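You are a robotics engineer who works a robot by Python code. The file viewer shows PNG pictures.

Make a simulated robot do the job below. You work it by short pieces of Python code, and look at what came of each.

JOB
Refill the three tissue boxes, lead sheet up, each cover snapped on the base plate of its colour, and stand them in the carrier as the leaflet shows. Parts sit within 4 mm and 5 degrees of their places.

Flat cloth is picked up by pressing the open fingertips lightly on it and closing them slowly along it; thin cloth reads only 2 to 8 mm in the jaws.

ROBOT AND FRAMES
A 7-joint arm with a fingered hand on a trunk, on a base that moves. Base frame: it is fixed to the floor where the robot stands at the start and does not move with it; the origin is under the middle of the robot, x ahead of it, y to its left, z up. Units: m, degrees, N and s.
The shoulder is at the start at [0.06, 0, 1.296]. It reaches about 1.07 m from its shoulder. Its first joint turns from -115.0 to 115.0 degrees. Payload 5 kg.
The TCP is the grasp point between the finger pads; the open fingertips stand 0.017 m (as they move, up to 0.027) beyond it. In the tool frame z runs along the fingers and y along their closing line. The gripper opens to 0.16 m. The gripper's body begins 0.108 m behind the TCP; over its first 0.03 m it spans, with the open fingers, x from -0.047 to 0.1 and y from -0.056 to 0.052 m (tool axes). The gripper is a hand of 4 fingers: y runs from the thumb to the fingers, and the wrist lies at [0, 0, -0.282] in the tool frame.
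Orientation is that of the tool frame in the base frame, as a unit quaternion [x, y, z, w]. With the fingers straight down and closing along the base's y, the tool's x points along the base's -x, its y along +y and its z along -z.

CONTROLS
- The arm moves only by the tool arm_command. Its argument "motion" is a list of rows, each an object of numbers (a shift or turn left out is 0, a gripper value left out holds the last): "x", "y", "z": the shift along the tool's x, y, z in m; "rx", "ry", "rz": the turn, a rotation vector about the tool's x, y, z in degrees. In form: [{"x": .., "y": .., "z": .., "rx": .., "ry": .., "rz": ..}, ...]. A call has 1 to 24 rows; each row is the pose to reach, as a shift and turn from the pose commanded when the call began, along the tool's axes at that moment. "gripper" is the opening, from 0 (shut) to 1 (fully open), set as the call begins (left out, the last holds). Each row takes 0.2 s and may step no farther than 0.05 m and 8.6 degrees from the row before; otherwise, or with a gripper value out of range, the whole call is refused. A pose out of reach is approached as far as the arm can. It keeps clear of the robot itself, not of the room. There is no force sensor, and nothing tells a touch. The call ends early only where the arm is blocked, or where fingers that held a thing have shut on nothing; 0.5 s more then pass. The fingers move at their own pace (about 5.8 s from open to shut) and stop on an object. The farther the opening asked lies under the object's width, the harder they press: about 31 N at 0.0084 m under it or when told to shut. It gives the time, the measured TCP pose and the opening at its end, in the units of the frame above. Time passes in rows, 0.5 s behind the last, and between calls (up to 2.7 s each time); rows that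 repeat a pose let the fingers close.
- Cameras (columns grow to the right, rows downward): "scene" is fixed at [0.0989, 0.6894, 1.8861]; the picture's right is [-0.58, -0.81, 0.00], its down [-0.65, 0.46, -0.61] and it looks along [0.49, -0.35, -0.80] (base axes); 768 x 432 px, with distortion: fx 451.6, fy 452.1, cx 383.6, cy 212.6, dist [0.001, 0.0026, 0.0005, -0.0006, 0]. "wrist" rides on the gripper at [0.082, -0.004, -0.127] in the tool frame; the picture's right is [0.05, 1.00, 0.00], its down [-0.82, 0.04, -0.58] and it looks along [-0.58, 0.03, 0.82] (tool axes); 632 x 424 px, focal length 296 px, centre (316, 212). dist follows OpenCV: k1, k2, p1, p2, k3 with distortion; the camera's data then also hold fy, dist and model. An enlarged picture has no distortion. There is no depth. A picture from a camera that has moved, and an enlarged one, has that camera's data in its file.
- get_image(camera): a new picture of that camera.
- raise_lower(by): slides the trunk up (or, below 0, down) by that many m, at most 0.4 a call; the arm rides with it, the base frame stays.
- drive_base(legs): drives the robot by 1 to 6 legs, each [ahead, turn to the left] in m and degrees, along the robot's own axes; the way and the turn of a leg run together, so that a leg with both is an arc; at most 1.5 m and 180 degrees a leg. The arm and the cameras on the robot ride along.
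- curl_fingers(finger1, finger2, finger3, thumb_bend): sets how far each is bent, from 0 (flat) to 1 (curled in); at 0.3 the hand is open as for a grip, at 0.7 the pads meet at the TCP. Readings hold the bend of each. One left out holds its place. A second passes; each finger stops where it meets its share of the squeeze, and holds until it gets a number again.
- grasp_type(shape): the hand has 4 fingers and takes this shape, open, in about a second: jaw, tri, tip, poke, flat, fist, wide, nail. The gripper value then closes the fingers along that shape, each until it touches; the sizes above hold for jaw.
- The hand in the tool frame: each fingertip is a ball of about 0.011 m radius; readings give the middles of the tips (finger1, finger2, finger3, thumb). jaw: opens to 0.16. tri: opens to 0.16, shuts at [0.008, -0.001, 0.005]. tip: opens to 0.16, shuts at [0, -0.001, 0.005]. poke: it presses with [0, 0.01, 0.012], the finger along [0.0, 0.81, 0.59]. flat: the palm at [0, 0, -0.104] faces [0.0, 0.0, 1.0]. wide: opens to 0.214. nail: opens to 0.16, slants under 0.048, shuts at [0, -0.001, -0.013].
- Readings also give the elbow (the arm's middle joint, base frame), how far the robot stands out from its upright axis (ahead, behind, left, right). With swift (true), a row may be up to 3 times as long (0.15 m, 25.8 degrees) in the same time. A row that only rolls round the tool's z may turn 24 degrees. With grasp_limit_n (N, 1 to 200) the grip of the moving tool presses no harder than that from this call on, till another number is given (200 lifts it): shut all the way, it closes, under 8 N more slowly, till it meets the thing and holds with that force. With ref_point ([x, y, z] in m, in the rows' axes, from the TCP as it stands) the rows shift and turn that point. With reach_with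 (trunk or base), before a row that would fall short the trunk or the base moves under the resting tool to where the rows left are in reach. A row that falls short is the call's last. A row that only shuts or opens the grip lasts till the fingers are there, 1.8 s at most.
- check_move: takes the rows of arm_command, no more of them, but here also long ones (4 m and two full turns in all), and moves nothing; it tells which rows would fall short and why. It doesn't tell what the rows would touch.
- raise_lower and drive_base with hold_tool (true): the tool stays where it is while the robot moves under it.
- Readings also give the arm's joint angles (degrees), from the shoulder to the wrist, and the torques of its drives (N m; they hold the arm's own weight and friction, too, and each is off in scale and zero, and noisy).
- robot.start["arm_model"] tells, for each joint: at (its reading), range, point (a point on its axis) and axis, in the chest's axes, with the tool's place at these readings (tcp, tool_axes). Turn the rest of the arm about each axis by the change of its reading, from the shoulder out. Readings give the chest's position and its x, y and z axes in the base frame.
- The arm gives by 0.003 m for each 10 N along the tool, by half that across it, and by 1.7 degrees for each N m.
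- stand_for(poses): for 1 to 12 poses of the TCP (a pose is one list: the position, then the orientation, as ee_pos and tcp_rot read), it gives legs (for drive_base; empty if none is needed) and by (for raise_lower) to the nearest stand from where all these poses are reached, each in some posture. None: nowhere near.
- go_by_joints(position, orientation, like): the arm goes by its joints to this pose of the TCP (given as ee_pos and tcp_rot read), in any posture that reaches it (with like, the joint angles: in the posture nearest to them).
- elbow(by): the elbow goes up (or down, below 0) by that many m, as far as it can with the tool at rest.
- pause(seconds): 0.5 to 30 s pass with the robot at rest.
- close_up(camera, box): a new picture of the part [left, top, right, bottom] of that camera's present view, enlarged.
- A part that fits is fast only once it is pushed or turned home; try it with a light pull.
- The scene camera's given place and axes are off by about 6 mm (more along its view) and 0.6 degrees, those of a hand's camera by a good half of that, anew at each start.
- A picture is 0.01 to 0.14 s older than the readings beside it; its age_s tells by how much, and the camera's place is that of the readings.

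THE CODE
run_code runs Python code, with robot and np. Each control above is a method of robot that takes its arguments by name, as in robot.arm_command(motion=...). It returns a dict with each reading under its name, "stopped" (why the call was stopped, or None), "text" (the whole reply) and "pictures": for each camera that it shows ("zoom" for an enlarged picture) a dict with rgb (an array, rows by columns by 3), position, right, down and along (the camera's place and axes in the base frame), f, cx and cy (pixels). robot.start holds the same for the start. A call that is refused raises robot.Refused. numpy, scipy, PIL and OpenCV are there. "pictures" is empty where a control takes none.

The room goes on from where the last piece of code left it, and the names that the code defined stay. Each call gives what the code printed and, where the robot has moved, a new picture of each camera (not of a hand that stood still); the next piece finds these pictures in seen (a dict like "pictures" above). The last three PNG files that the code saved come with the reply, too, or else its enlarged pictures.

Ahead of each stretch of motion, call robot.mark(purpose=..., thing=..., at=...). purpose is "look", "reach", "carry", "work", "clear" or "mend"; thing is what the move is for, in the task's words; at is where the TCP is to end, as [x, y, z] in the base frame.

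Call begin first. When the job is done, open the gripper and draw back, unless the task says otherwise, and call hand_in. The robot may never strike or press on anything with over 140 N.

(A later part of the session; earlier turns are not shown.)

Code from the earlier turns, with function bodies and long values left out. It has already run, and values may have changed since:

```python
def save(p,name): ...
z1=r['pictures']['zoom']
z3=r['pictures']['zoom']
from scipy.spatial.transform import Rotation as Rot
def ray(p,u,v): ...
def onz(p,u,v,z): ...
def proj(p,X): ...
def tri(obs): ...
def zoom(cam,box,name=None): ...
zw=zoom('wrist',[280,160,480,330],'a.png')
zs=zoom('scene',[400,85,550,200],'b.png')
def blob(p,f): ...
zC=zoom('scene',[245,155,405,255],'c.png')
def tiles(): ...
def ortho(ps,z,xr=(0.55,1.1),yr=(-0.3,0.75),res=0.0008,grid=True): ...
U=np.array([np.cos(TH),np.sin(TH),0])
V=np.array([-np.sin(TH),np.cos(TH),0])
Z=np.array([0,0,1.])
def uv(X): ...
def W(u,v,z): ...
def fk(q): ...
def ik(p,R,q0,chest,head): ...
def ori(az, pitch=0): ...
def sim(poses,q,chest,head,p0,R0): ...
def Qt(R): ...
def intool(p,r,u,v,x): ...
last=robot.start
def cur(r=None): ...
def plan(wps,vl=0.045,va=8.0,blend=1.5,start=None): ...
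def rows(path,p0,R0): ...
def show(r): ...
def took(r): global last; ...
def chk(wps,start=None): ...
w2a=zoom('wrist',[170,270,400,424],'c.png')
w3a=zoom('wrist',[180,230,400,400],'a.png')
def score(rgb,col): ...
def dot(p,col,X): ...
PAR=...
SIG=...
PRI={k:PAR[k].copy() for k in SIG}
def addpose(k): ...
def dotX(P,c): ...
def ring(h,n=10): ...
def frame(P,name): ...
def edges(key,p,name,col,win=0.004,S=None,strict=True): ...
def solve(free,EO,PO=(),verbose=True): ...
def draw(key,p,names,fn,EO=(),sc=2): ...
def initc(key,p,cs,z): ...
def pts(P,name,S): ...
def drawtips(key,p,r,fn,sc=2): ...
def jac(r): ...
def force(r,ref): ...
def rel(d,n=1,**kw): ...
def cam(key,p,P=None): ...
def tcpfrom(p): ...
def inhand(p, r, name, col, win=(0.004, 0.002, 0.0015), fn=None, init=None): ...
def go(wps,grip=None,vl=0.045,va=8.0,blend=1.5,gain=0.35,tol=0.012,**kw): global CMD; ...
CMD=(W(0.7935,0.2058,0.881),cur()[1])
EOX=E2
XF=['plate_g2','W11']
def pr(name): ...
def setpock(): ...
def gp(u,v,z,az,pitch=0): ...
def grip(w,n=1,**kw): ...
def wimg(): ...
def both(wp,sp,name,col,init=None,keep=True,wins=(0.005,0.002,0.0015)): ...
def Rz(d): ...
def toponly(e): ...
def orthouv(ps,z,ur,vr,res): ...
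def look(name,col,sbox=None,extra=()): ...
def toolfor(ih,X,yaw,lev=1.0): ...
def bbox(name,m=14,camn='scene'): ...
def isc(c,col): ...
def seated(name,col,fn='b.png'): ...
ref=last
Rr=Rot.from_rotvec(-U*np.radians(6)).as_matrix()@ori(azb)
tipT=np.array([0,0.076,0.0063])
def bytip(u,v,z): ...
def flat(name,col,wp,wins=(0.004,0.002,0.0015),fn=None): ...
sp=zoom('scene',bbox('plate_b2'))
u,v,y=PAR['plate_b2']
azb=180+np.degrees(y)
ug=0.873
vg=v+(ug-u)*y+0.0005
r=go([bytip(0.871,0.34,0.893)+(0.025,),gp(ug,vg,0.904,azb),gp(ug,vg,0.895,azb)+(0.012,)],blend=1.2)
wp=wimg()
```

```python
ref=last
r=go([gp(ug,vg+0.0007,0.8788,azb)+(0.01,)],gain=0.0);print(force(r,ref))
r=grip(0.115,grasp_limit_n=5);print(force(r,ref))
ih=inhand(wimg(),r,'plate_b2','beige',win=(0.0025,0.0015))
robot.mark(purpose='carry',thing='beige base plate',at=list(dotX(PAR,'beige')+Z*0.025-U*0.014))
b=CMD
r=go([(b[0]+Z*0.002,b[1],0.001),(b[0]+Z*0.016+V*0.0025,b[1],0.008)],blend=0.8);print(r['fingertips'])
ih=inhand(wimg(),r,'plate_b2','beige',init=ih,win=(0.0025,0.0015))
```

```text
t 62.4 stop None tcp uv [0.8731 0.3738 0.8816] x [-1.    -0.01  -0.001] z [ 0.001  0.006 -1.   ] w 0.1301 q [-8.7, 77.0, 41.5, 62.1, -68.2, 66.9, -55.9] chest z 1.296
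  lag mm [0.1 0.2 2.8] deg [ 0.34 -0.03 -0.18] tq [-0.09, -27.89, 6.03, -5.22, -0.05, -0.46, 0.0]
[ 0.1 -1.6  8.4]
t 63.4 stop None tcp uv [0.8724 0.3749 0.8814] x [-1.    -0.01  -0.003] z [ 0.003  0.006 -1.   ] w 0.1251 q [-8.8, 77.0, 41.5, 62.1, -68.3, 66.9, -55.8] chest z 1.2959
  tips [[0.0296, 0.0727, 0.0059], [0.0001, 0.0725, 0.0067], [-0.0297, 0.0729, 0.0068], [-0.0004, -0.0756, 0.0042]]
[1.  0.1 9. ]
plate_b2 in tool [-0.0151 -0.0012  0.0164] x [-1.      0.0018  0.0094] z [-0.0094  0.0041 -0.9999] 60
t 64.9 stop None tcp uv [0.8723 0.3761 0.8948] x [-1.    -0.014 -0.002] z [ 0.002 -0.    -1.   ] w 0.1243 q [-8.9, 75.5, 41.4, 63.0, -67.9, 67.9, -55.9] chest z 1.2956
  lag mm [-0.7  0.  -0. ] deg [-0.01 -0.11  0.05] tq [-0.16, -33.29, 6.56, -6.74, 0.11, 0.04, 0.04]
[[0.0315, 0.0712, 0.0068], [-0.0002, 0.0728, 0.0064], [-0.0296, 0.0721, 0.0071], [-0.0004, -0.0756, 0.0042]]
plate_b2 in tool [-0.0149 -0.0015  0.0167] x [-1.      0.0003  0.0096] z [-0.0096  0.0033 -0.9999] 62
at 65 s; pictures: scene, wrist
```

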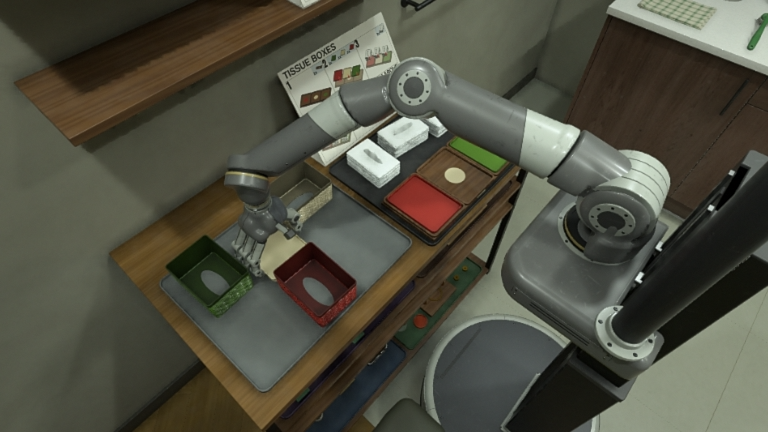

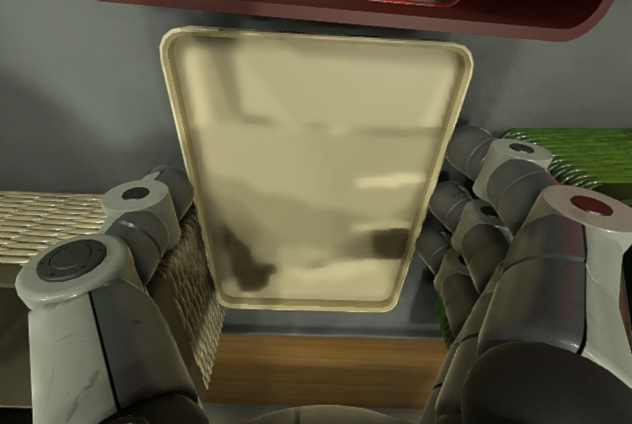

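```python
def ok(wps,n=22,start=None):
    s=start or CMD or cur();path=plan(wps,start=s);idx=np.unique(np.round(np.linspace(0,len(path)-1,min(n,len(path)))).astype(int))
    t=robot.check_move(motion=rows([path[i] for i in idx],*s))['text'].split('\n')[0];print(t);return t.startswith('every row')
pA=toolfor(ih,dotX(PAR,'beige')+Z*0.016,PAR['car'][2],0.4);b=CMD
wp_=[(b[0]+Z*0.09+V*0.001,b[1],0.025),(W(0.73,0.16,0.98),pA[1]),(W(0.672,0.0,0.955),pA[1]),(pA[0]+Z*0.02+V*0.01,pA[1]),pA+(0.02,)]
if ok(wp_):
    r=go(wp_,vl=0.04,blend=2)
    wp=wimg();ih2=inhand(wp,r,'plate_b2','beige',init=ih,win=(0.0015,0.001));pr('plate_tmp')
    sp=zoom('scene',bbox('plate_tmp'));nm,k,E=both(wp,sp,'plate_tmp','beige',wins=(0.003,0.0015,0.001));pr('pock_beige')
    draw('S',sp,[nm,'pock_beige'],'b.png',E)
```

```text
every row is in reach
t 69.6 stop None tcp uv [ 0.6687 -0.149   0.9071] x [-1.    -0.006 -0.004] z [ 0.004 -0.    -1.   ] w 0.1243 q [56.5, 49.9, 36.1, 121.5, -73.0, 35.0, -69.8] chest z 1.2957
  lag mm [-0.3 -0.5 -1.6] deg [-0.1  -0.01 -0.12] tq [-0.58, -22.74, 5.08, -3.65, -0.04, -0.22, -0.01]
plate_b2 in tool [-0.0142 -0.0017  0.0164] x [-1.      0.0022  0.0042] z [-0.0042  0.0025 -1.    ] 61
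plate_tmp [ 0.6824 -0.153   0.8921] x [1.    0.007 0.001] z [-0.001  0.005  1.   ]
plate_x17 [ 0.6813 -0.1524  0.8911] x [1.    0.006 0.002] z [-0.002  0.009  1.   ]
  n [62, 29] noise [-0.0011  0.0002 -0.0009 -0.0001  0.0003  0.0001]
pock_beige [ 0.6839 -0.1499  0.8761] x [1.    0.008 0.   ] z [0. 0. 1.]
at 70 s; pictures: scene, wrist, b.png
```

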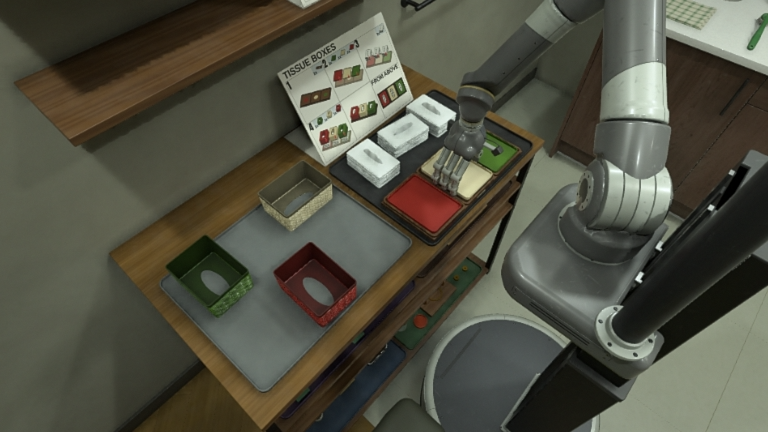

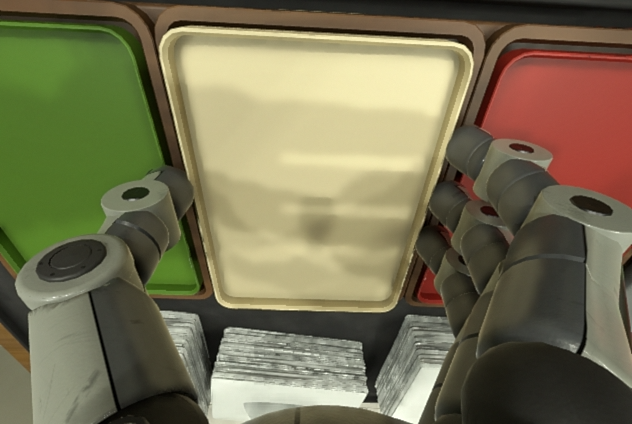

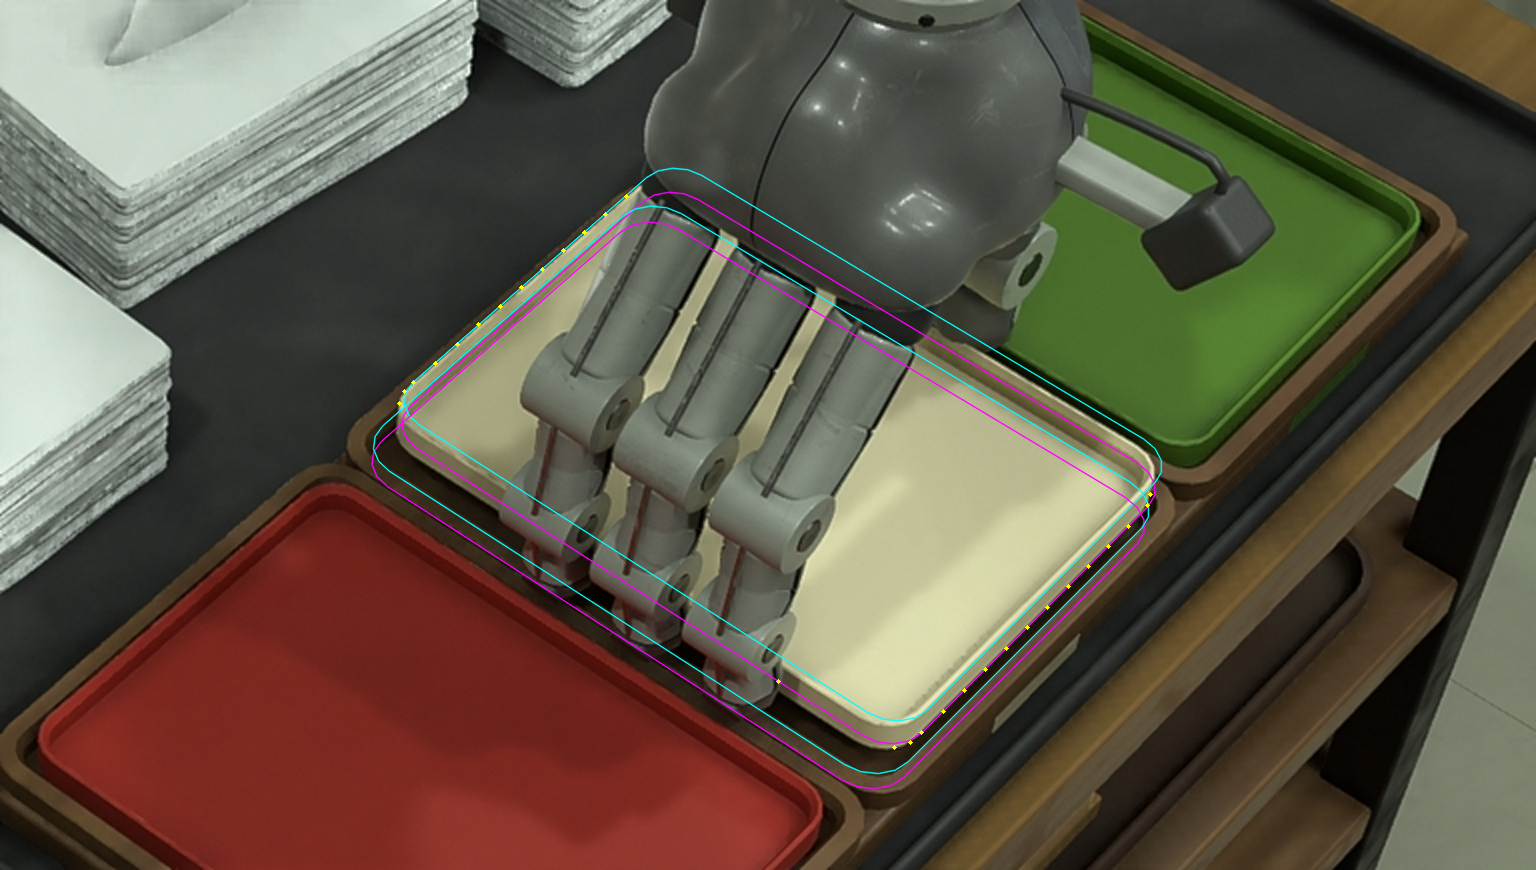

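```python
del EOX[-2:];del XF[-2:]
go([(CMD[0]+W(0.0016,0.0003,-0.0045),CMD[1],0.005)],blend=0.5)
robot.mark(purpose='clear',thing='beige base plate',at=list(CMD[0]+Z*0.05))
r=grip(0.131)
wp=wimg();PAR['plate_B']=PAR['pock_beige'].copy()
sp=zoom('scene',bbox('plate_B'));draw('S',sp,['plate_B'],'b.png')
```

```text
t 70.2 stop None tcp uv [ 0.6693 -0.1478  0.9037] x [-1.    -0.008 -0.004] z [ 0.004 -0.    -1.   ] w 0.1246 q [56.1, 50.4, 35.8, 121.3, -73.3, 34.7, -69.4] chest z 1.2957
  lag mm [-1.2  0.6  0.1] deg [-0.07 -0.01  0.04] tq [0.17, -20.89, 5.03, -3.09, 0.02, -0.07, 0.11]
t 71.5 stop None tcp uv [ 0.6693 -0.1474  0.9032] x [-1.    -0.006 -0.004] z [ 0.004 -0.002 -1.   ] w 0.1294 q [55.9, 50.4, 35.6, 121.3, -73.5, 34.6, -69.1] chest z 1.2957
  tips [[0.0296, 0.0745, 0.0063], [-0.0004, 0.0742, 0.0079], [-0.0299, 0.075, 0.0071], [0.0005, -0.0786, 0.0045]]
at 71 s; pictures: scene, wrist, b.png
```

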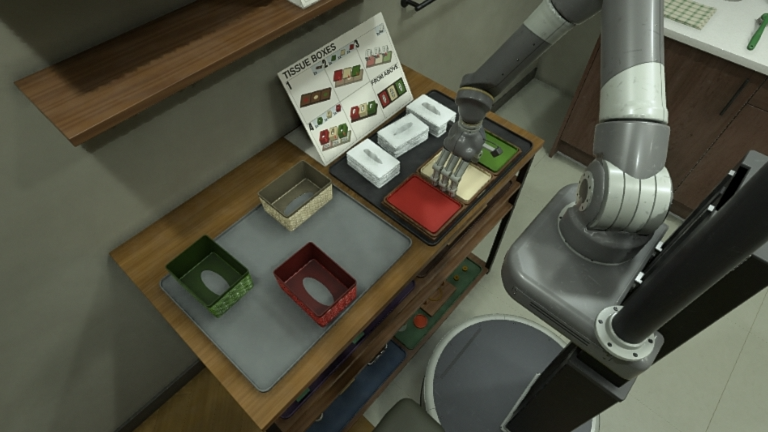

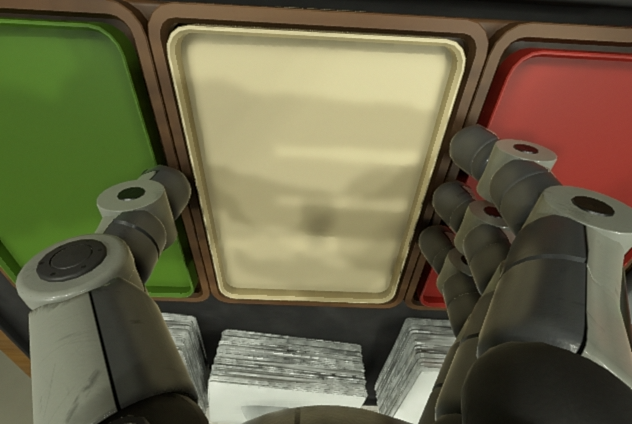

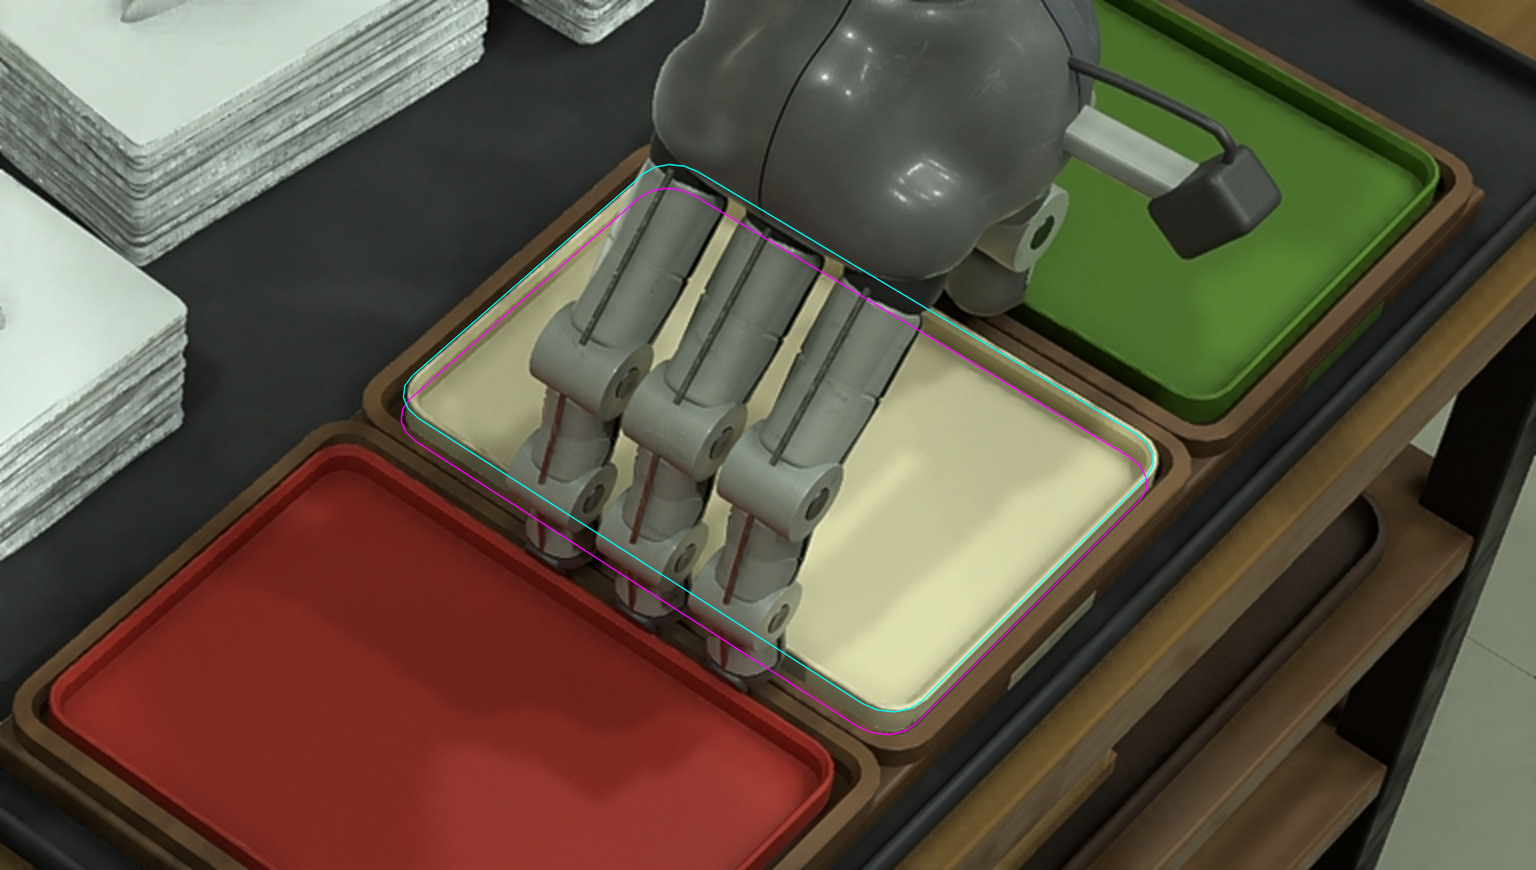

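```python
PAR['pack']=np.array([0.137,0.088,0.048,0.005]);SIG['pack']=np.array([.02,.02,.02,.002]);PRI['pack']=PAR['pack'].copy()
def init4(key,p,cs,z):
    X=np.array([uv(onz(cam(key,p),*a,z)) for a in cs]);d=(X[0]-X[1])+(X[3]-X[2]);print(X[:,:2].round(3).tolist());return np.r_[X.mean(0)[:2],np.arctan2(d[1],d[0])]
zp=0.863+0.048
PAR['pack_1']=init4('S',z3,[(210,149),(294,208),(240,249),(157,185)],zp)
PAR['pack_2']=init4('S',z3,[(235,133),(322,84),(367,121),(280,171)],zp)
PAR['pack_3']=init4('S',z3,[(355,36),(438,84),(393,119),(310,67)],zp)
PK=['pack_1','pack_2','pack_3']
OBP=[('S',z3,n) for n in PK]+[('S',zs,'pack_3'),('S',zs,'pack_2'),('S',z1,'pack_3'),('S',z1,'pack_2'),('S',zC,'pack_1'),('W3',w3a,'pack_1'),('W3',w3a,'pack_2'),('W3',w3a,'pack_3'),('W2',w2a,'pack_1'),('W0',zw,'pack_3'),('W0',zw,'pack_2')]
for w in (0.004,0.002,0.0015):
    EP=[edges(k,p,n,'white',w) for k,p,n in OBP];solve(['pack']+PK,EP,verbose=w<0.002)
draw('S',z3,PK,'a.png',EP);draw('W3',w3a,PK,'b.png',EP)
# lead sheet height
print(uv(onz(cam('S',z1),556,306,zp+0.02)),uv(onz(cam('S',z1),556,306,zp+0.03)))
```

```text
[[0.956, -0.062], [0.819, -0.057], [0.823, 0.03], [0.96, 0.022]]
[[0.953, -0.102], [0.933, -0.24], [0.849, -0.226], [0.87, -0.091]]
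[[0.961, -0.34], [0.825, -0.338], [0.828, -0.25], [0.965, -0.255]]
rms 0.23264652950367887 641
pack [0.14   0.0886 0.0474 0.0057] sd [0.0003 0.0004 0.0003 0.0006]
pack_1 [ 0.8901 -0.0171 -0.0504] sd [0.0002 0.0003 0.0044]
pack_2 [ 0.9014 -0.1661  1.4262] sd [0.0002 0.0003 0.0042]
pack_3 [ 0.8958 -0.2966 -0.0196] sd [0.0002 0.0002 0.0043]
[ 0.8952 -0.1917  0.931 ] [ 0.8883 -0.1828  0.941 ]
at 71 s; pictures: a.png, b.png
```

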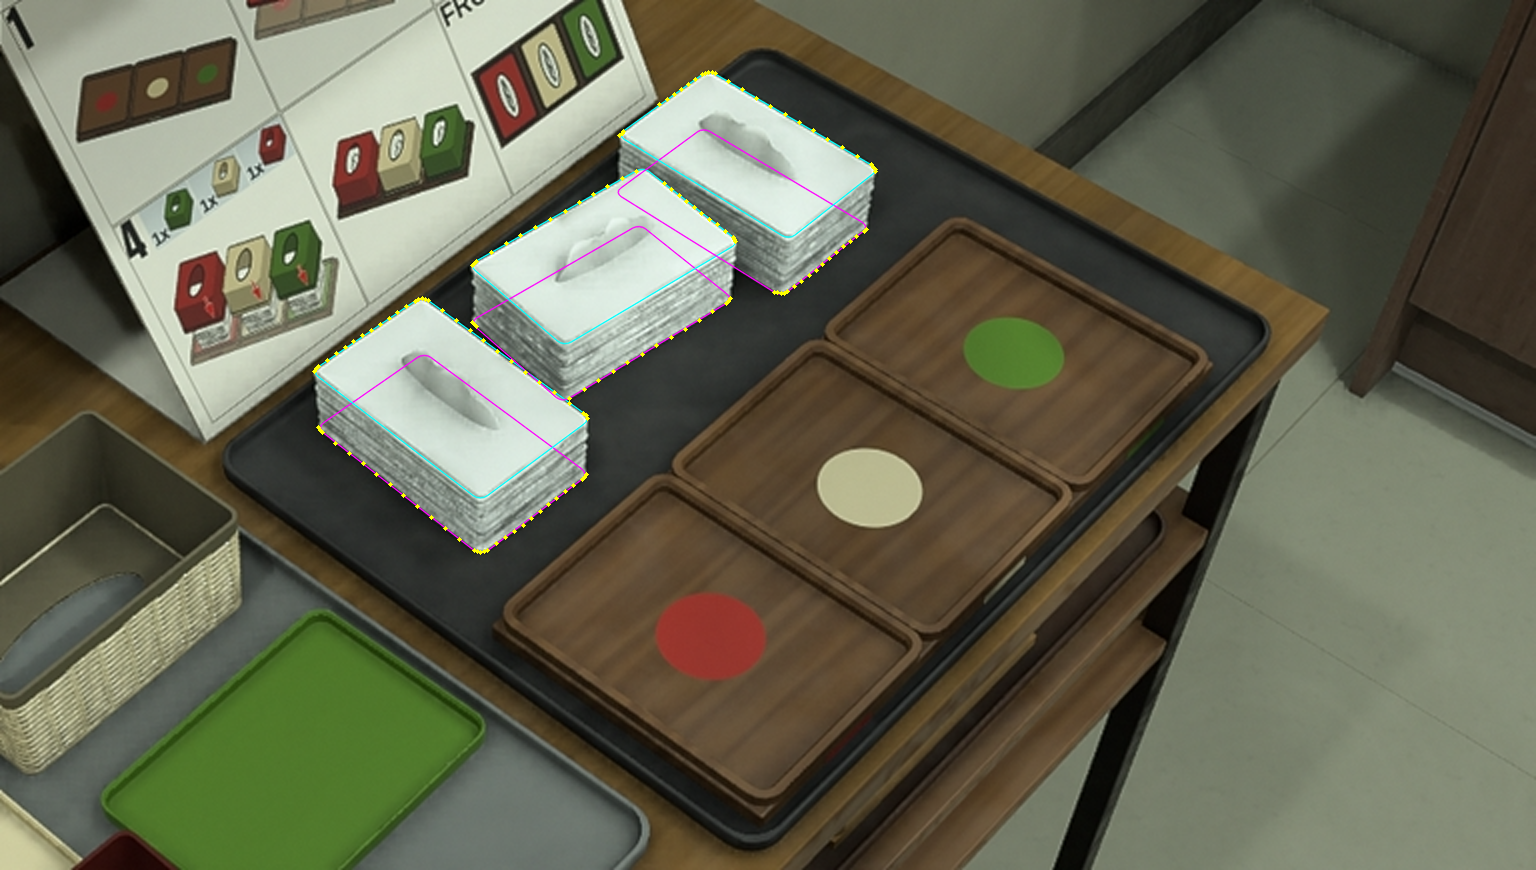

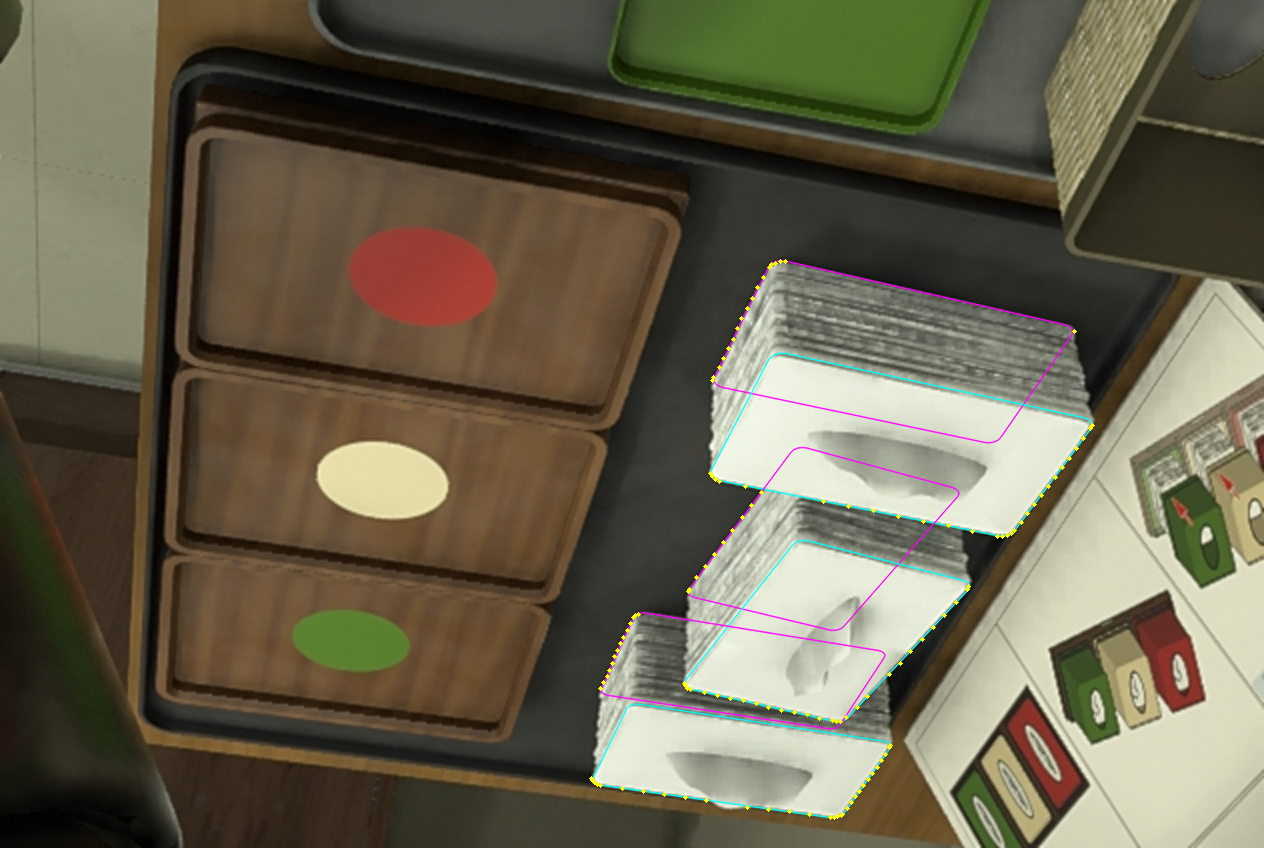

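```python
u,v,y=PAR['pack_2'];az=np.degrees(y);c=uv(CMD[0]);ZP=0.8935
wp_=[(CMD[0]+Z*0.03,CMD[1]),gp(0.76,-0.155,0.975,145),gp(u,v,0.965,az),gp(u,v,ZP,az)+(0.025,)]
if ok(wp_):
    robot.mark(purpose='reach',thing='tissue pack',at=list(W(u,v,ZP)))
    r=go(wp_,grip=0.106,va=8.4)
    wp=wimg();ih=inhand(wp,r,'pack_2','white',fn='a.png')
    Tpl=[zoom('scene',bbox(n)) for n in ['plate_R','plate_B','plate_G']]
```

```text
every row is in reach
t 75.2 stop None tcp uv [ 0.9027 -0.1666  0.8924] x [ 0.141  0.99  -0.001] z [-0.004 -0.001 -1.   ] w 0.1072 q [33.6, 67.3, 27.3, 72.6, -49.8, 56.5, -4.1] chest z 1.2953
  lag mm [ 1.3 -0.6 -1.1] deg [-0.04  0.25  0.2 ] tq [0.21, -32.19, 4.54, -7.71, 0.07, -0.24, 0.01]
pack_2 in tool [ 0.0001 -0.0016  0.0295] x [ 0.9998 -0.0028  0.0183] z [ 0.0183 -0.0012 -0.9998] 58
at 75 s; pictures: scene, wrist, a.png
```

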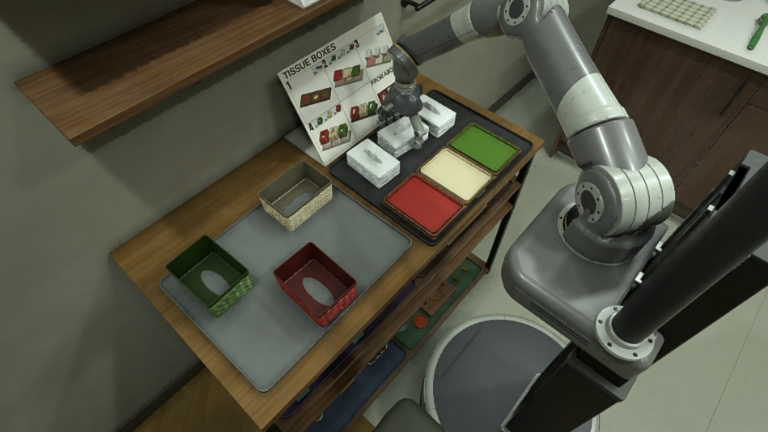

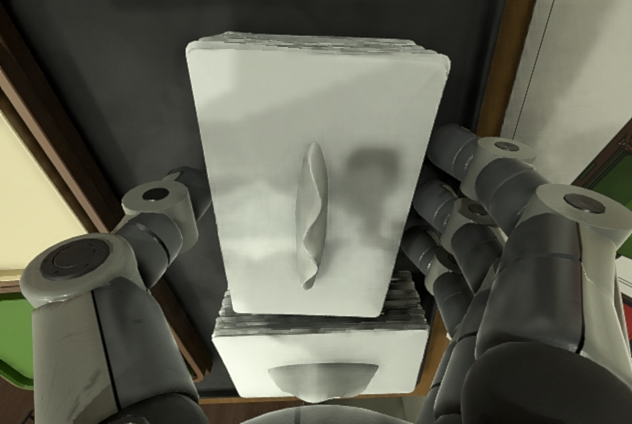

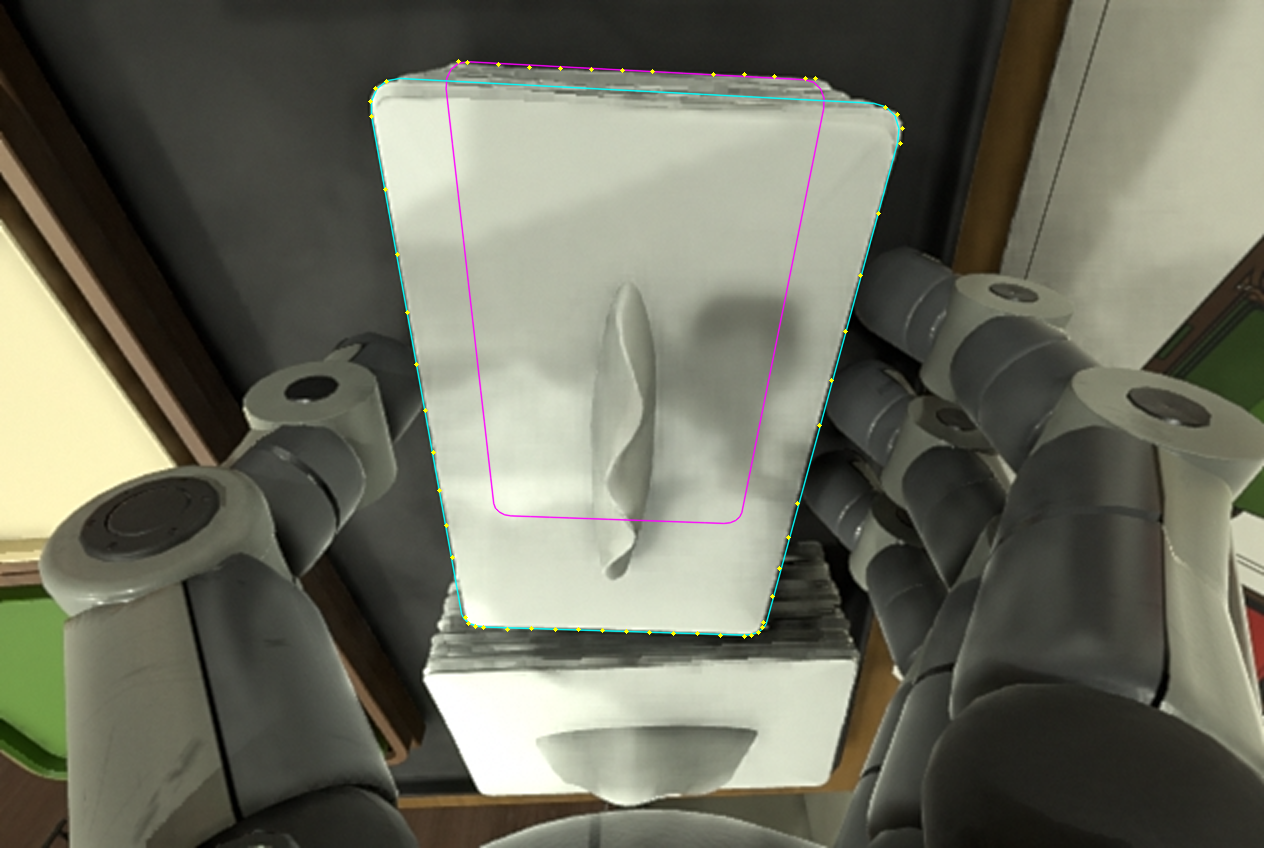

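```python
def isc(c,col):
    r,g,b=c;s=r+g+b+10
    if col=='green': return g>r*1.08 and (g-b)/s>0.14
    if col=='red': return (r-g)/s>0.17 and (g-b)/s<0.07
    if col=='beige': return (g-b)/s>0.035 and abs(r-g)/s<0.04
    if col=='white': return s>330 and abs(r-b)/s<0.04
    return True
for sp,name,col,fn in zip(Tpl,['plate_R','plate_B','plate_G'],['red','beige','green'],['a.png','b.png','c.png']):
    PAR[name][3]=PAR['car'][4];SIG[name]=np.array([.01,.01,.1,.0001]);PRI[name]=PAR[name].copy()
    for w in (0.002,0.0012,0.001):
        E=[edges('S',sp,name,col,w,S=ring(1),strict=False)];solve([name],E,verbose=False)
    print(name,PAR[name],'off',PAR[name]-PAR['pock_'+col]);draw('S',sp,[name,'pock_'+col],fn,E)
```

```text
plate_R [ 0.6845 -0.0035  0.0065  0.8761] off [ 0.0017  0.0006 -0.0016  0.    ]
plate_B [ 0.6834 -0.1512  0.0083  0.8761] off [-0.0005 -0.0014  0.0002  0.    ]
plate_G [ 0.686  -0.2977  0.0054  0.8761] off [ 0.0008 -0.002  -0.0027  0.    ]
at 75 s; pictures: a.png, b.png, c.png
```

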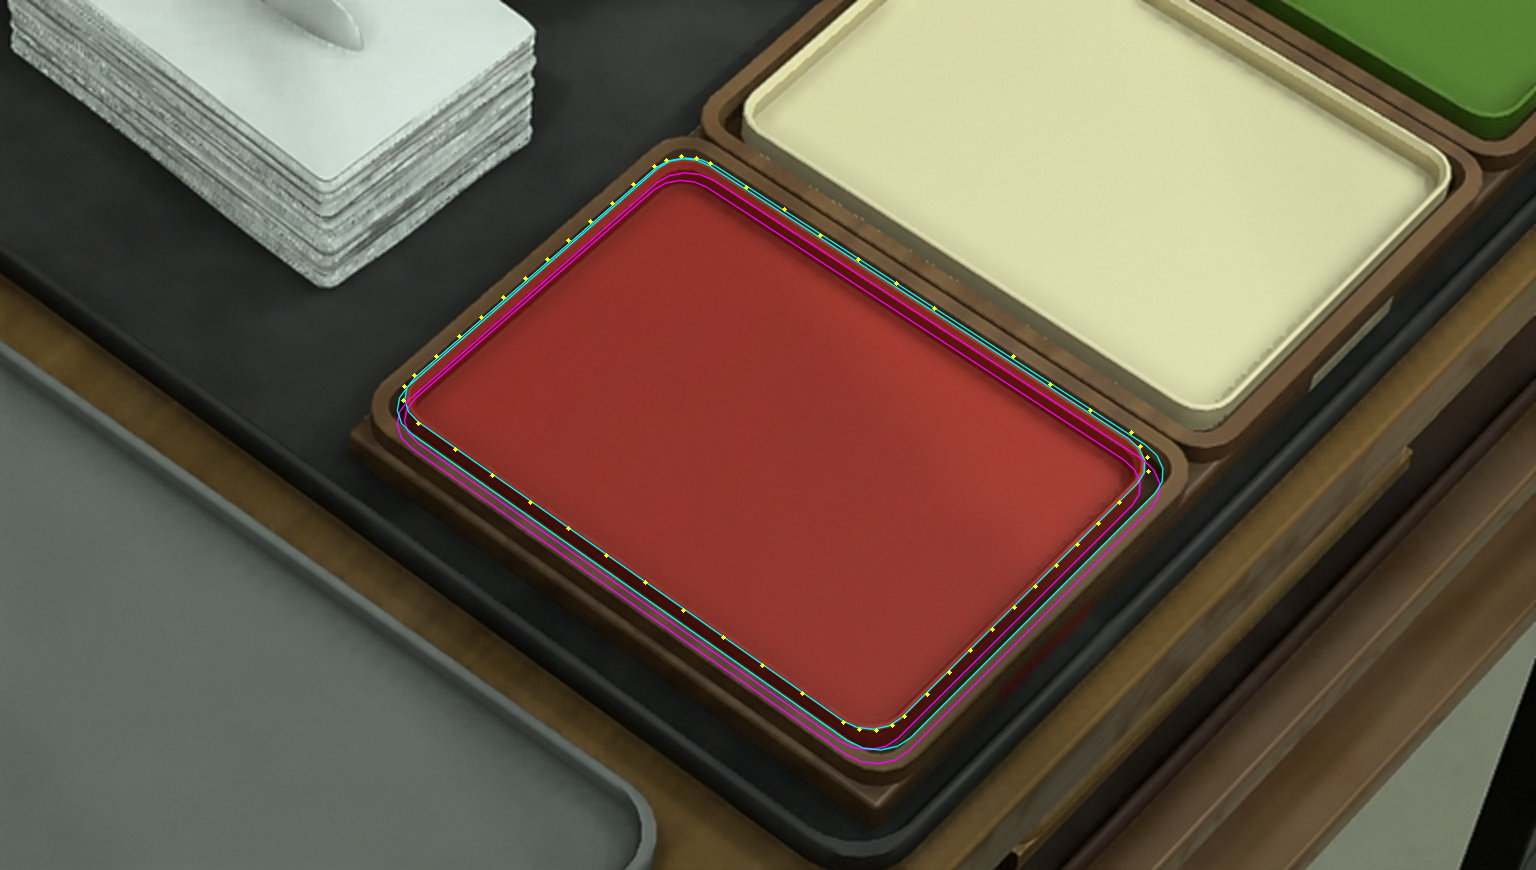

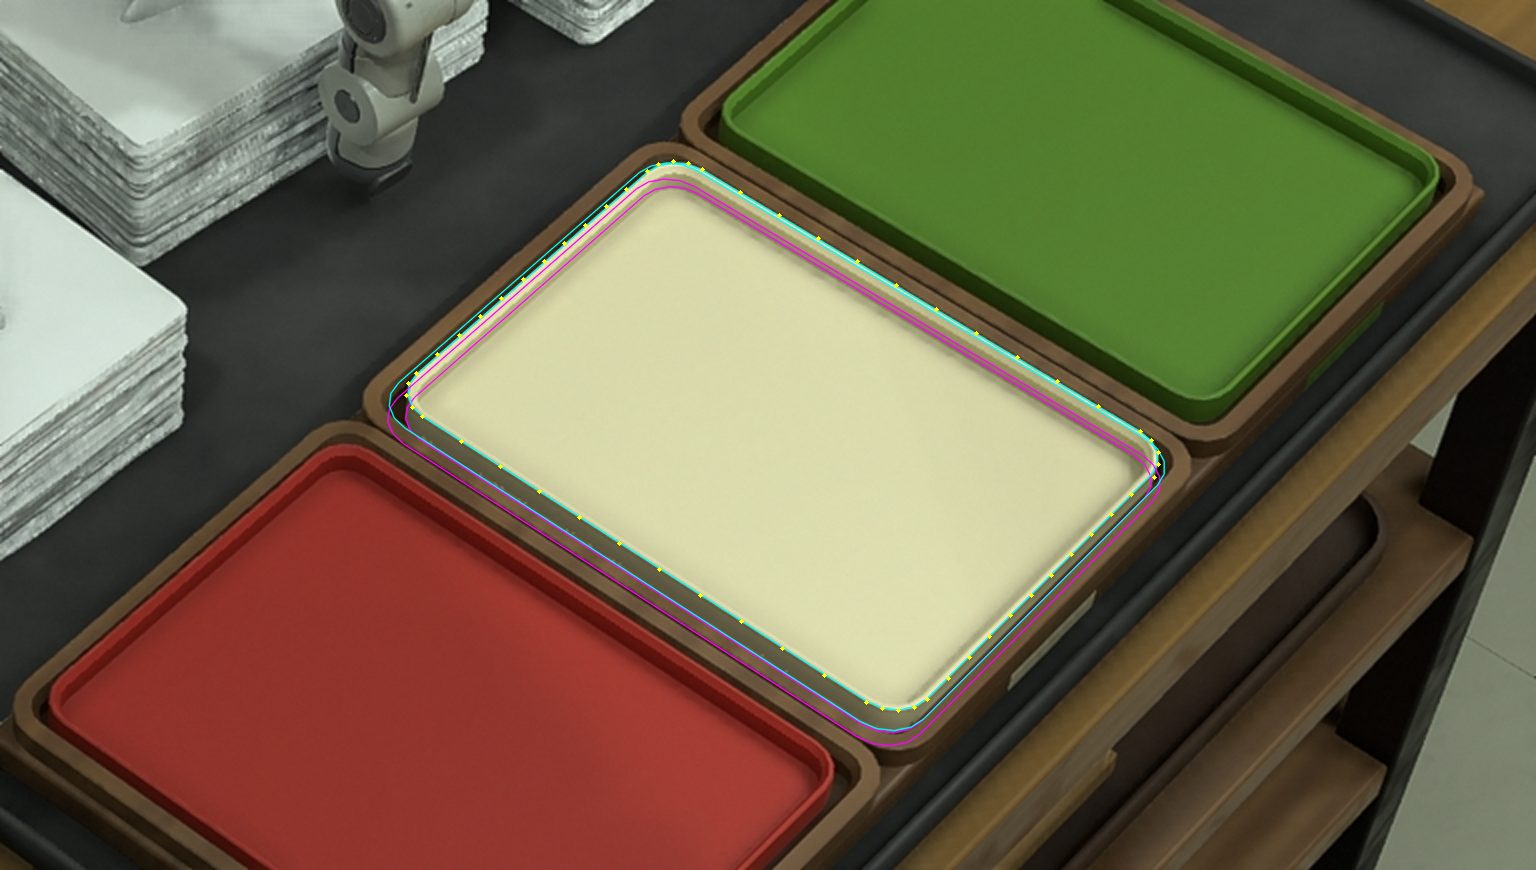

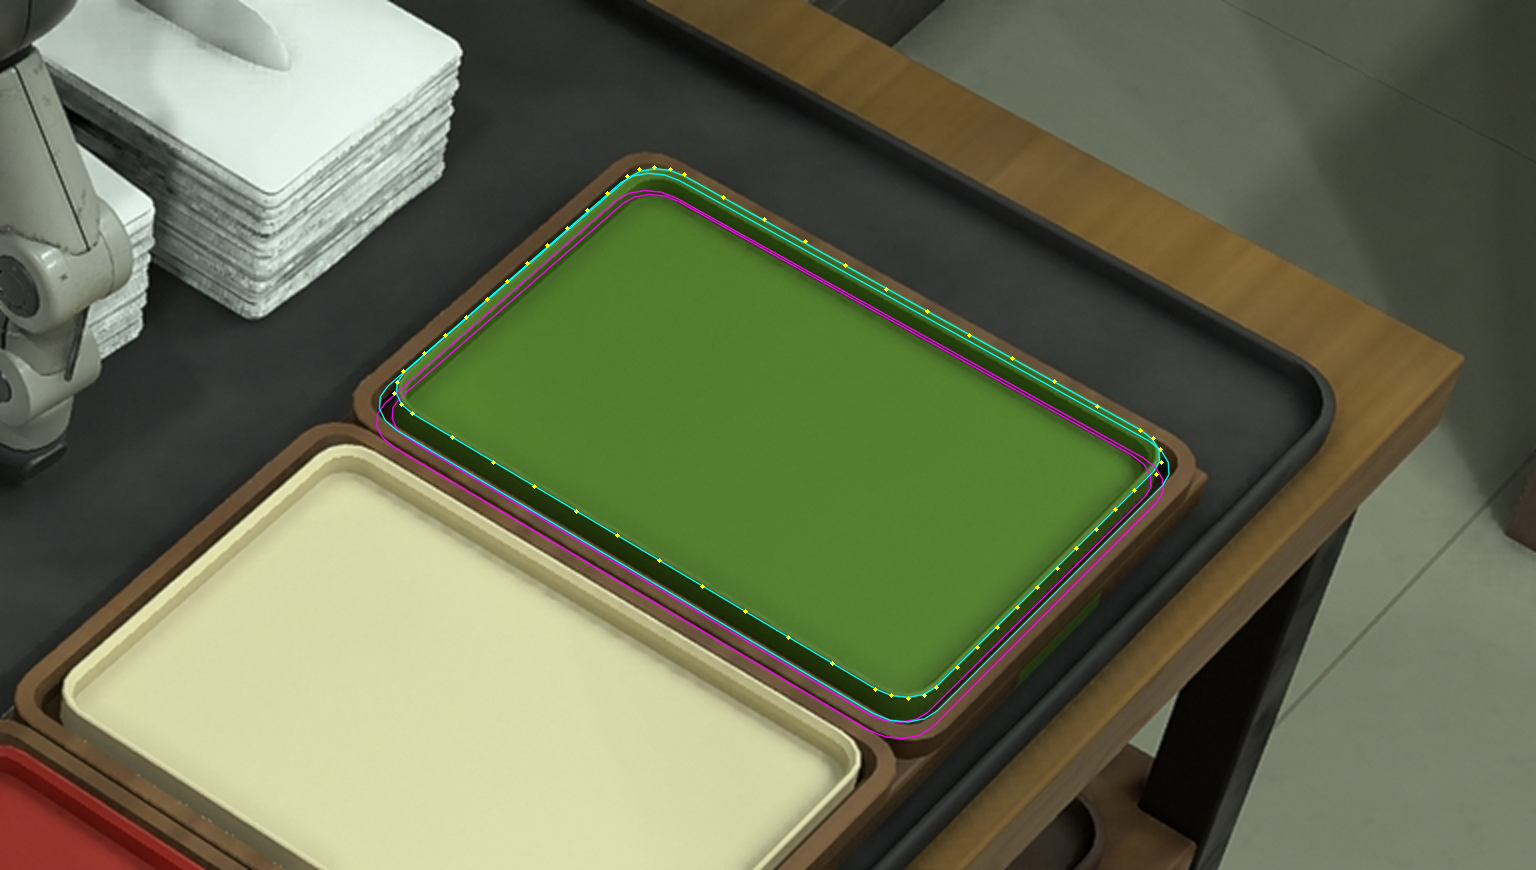

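```python
def packin(init=None,name='pack_2',fn=None):
    wp=wimg();P_,R_=tcpfrom(wp)
    o,R=frame(PAR,name) if init is None else (P_+R_@init[0],R_@init[1])
    PAR['pack_tmp']=np.r_[o,Rot.from_matrix(R).as_rotvec()]
    for w in (0.004,0.002,0.0015):
        E=[edges('Wx',wp,'pack_tmp','white',w,strict=init is None)];solve(['pack_tmp'],E,verbose=False)
    if fn: draw('Wx',wp,['pack_tmp'],fn,E)
    o,R=frame(PAR,'pack_tmp');a,b=R_.T@(o-P_),R_.T@R;print('pack in tool',a,b[:,0],b[:,2],len(E[0][3]));return a,b
def goal(pl,col): return (frame(PAR,pl)[0]*0.6+frame(PAR,'pock_'+col)[0]*0.4)+Z*0.003
r=grip(0.078,grasp_limit_n=10)
ih=packin();zg=cur()[0][2]-PAR['zt'][0];print(zg)
ihp=(np.array([ih[0][0],ih[0][1],zg]),np.diag([1.,-1,-1]))
pA=toolfor(ihp,goal('plate_B','beige')+Z*0.008,0.007);b=CMD
robot.mark(purpose='carry',thing='tissue pack',at=list(pA[0]-Z*0.008))
wp_=[(b[0]+Z*0.055-U*0.01,b[1],0.03),gp(0.79,-0.16,0.965,50),(pA[0]+Z*0.025,pA[1]),pA+(0.02,)]
if 0.08<r['gripper_width']<0.092 and ok(wp_):
    r=go(wp_);ih=packin(ih);print(r['fingertips'])
    def scenefit(name,init,fn='b.png',col='white',zs=0.0005):
        p,R=CMD;o=uv(p+R@init[0]);x=uv((R@init[1])[:,0]);PAR[name]=np.array([o[0],o[1],np.arctan2(x[1],x[0]),o[2]]);SIG[name]=np.array([.01,.01,.1,zs]);PRI[name]=PAR[name].copy()
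        sp=zoom('scene',bbox(name))
        for w in (0.003,0.0015,0.0012):
            E=[edges('S',sp,name,col,w,strict=False)];solve([name],E,verbose=False)
        print('by arm',PRI[name],'by scene',PAR[name]);draw('S',sp,[name],fn,E);return sp
    scenefit('pack_B',ihp);print(uv(goal('plate_B','beige')))
```

```text
t 76.7 stop None tcp uv [ 0.9026 -0.1666  0.8921] x [ 0.141  0.99  -0.001] z [-0.002 -0.001 -1.   ] w 0.083 q [33.6, 67.2, 27.3, 72.8, -49.8, 56.3, -4.0] chest z 1.2953
  tips [[0.0292, 0.0489, 0.0061], [-0.0008, 0.0493, 0.0058], [-0.0301, 0.0493, 0.0066], [0.0002, -0.0581, 0.0042]]
pack in tool [ 0.0001 -0.0038  0.0287] [ 0.9998 -0.0035  0.0192] [ 0.0192 -0.0046 -0.9998] 54
0.029229786333590635
every row is in reach
t 80.2 stop None tcp uv [ 0.6846 -0.1543  0.9149] x [1.    0.01  0.002] z [ 0.002 -0.    -1.   ] w 0.083 q [32.9, 42.5, 9.9, 118.9, -25.8, 23.1, 77.2] chest z 1.2956
  lag mm [ 1.1  0.1 -1.4] deg [-0.01 -0.11  0.16] tq [-0.59, -23.57, 0.51, -5.13, -0.09, -0.17, 0.11]
pack in tool [-0.001  -0.005   0.0285] [ 1.     -0.0064 -0.0002] [-0.0001  0.0138 -0.9999] 54
[[0.0292, 0.0489, 0.0061], [-0.0008, 0.0493, 0.0058], [-0.0301, 0.0493, 0.0066], [0.0002, -0.0581, 0.0042]]
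by arm [ 0.684  -0.1506  0.008   0.8866] by scene [ 0.6852 -0.1513  0.0084  0.8863]
[ 0.6836 -0.1507  0.8791]
at 80 s; pictures: scene, wrist, b.png
```

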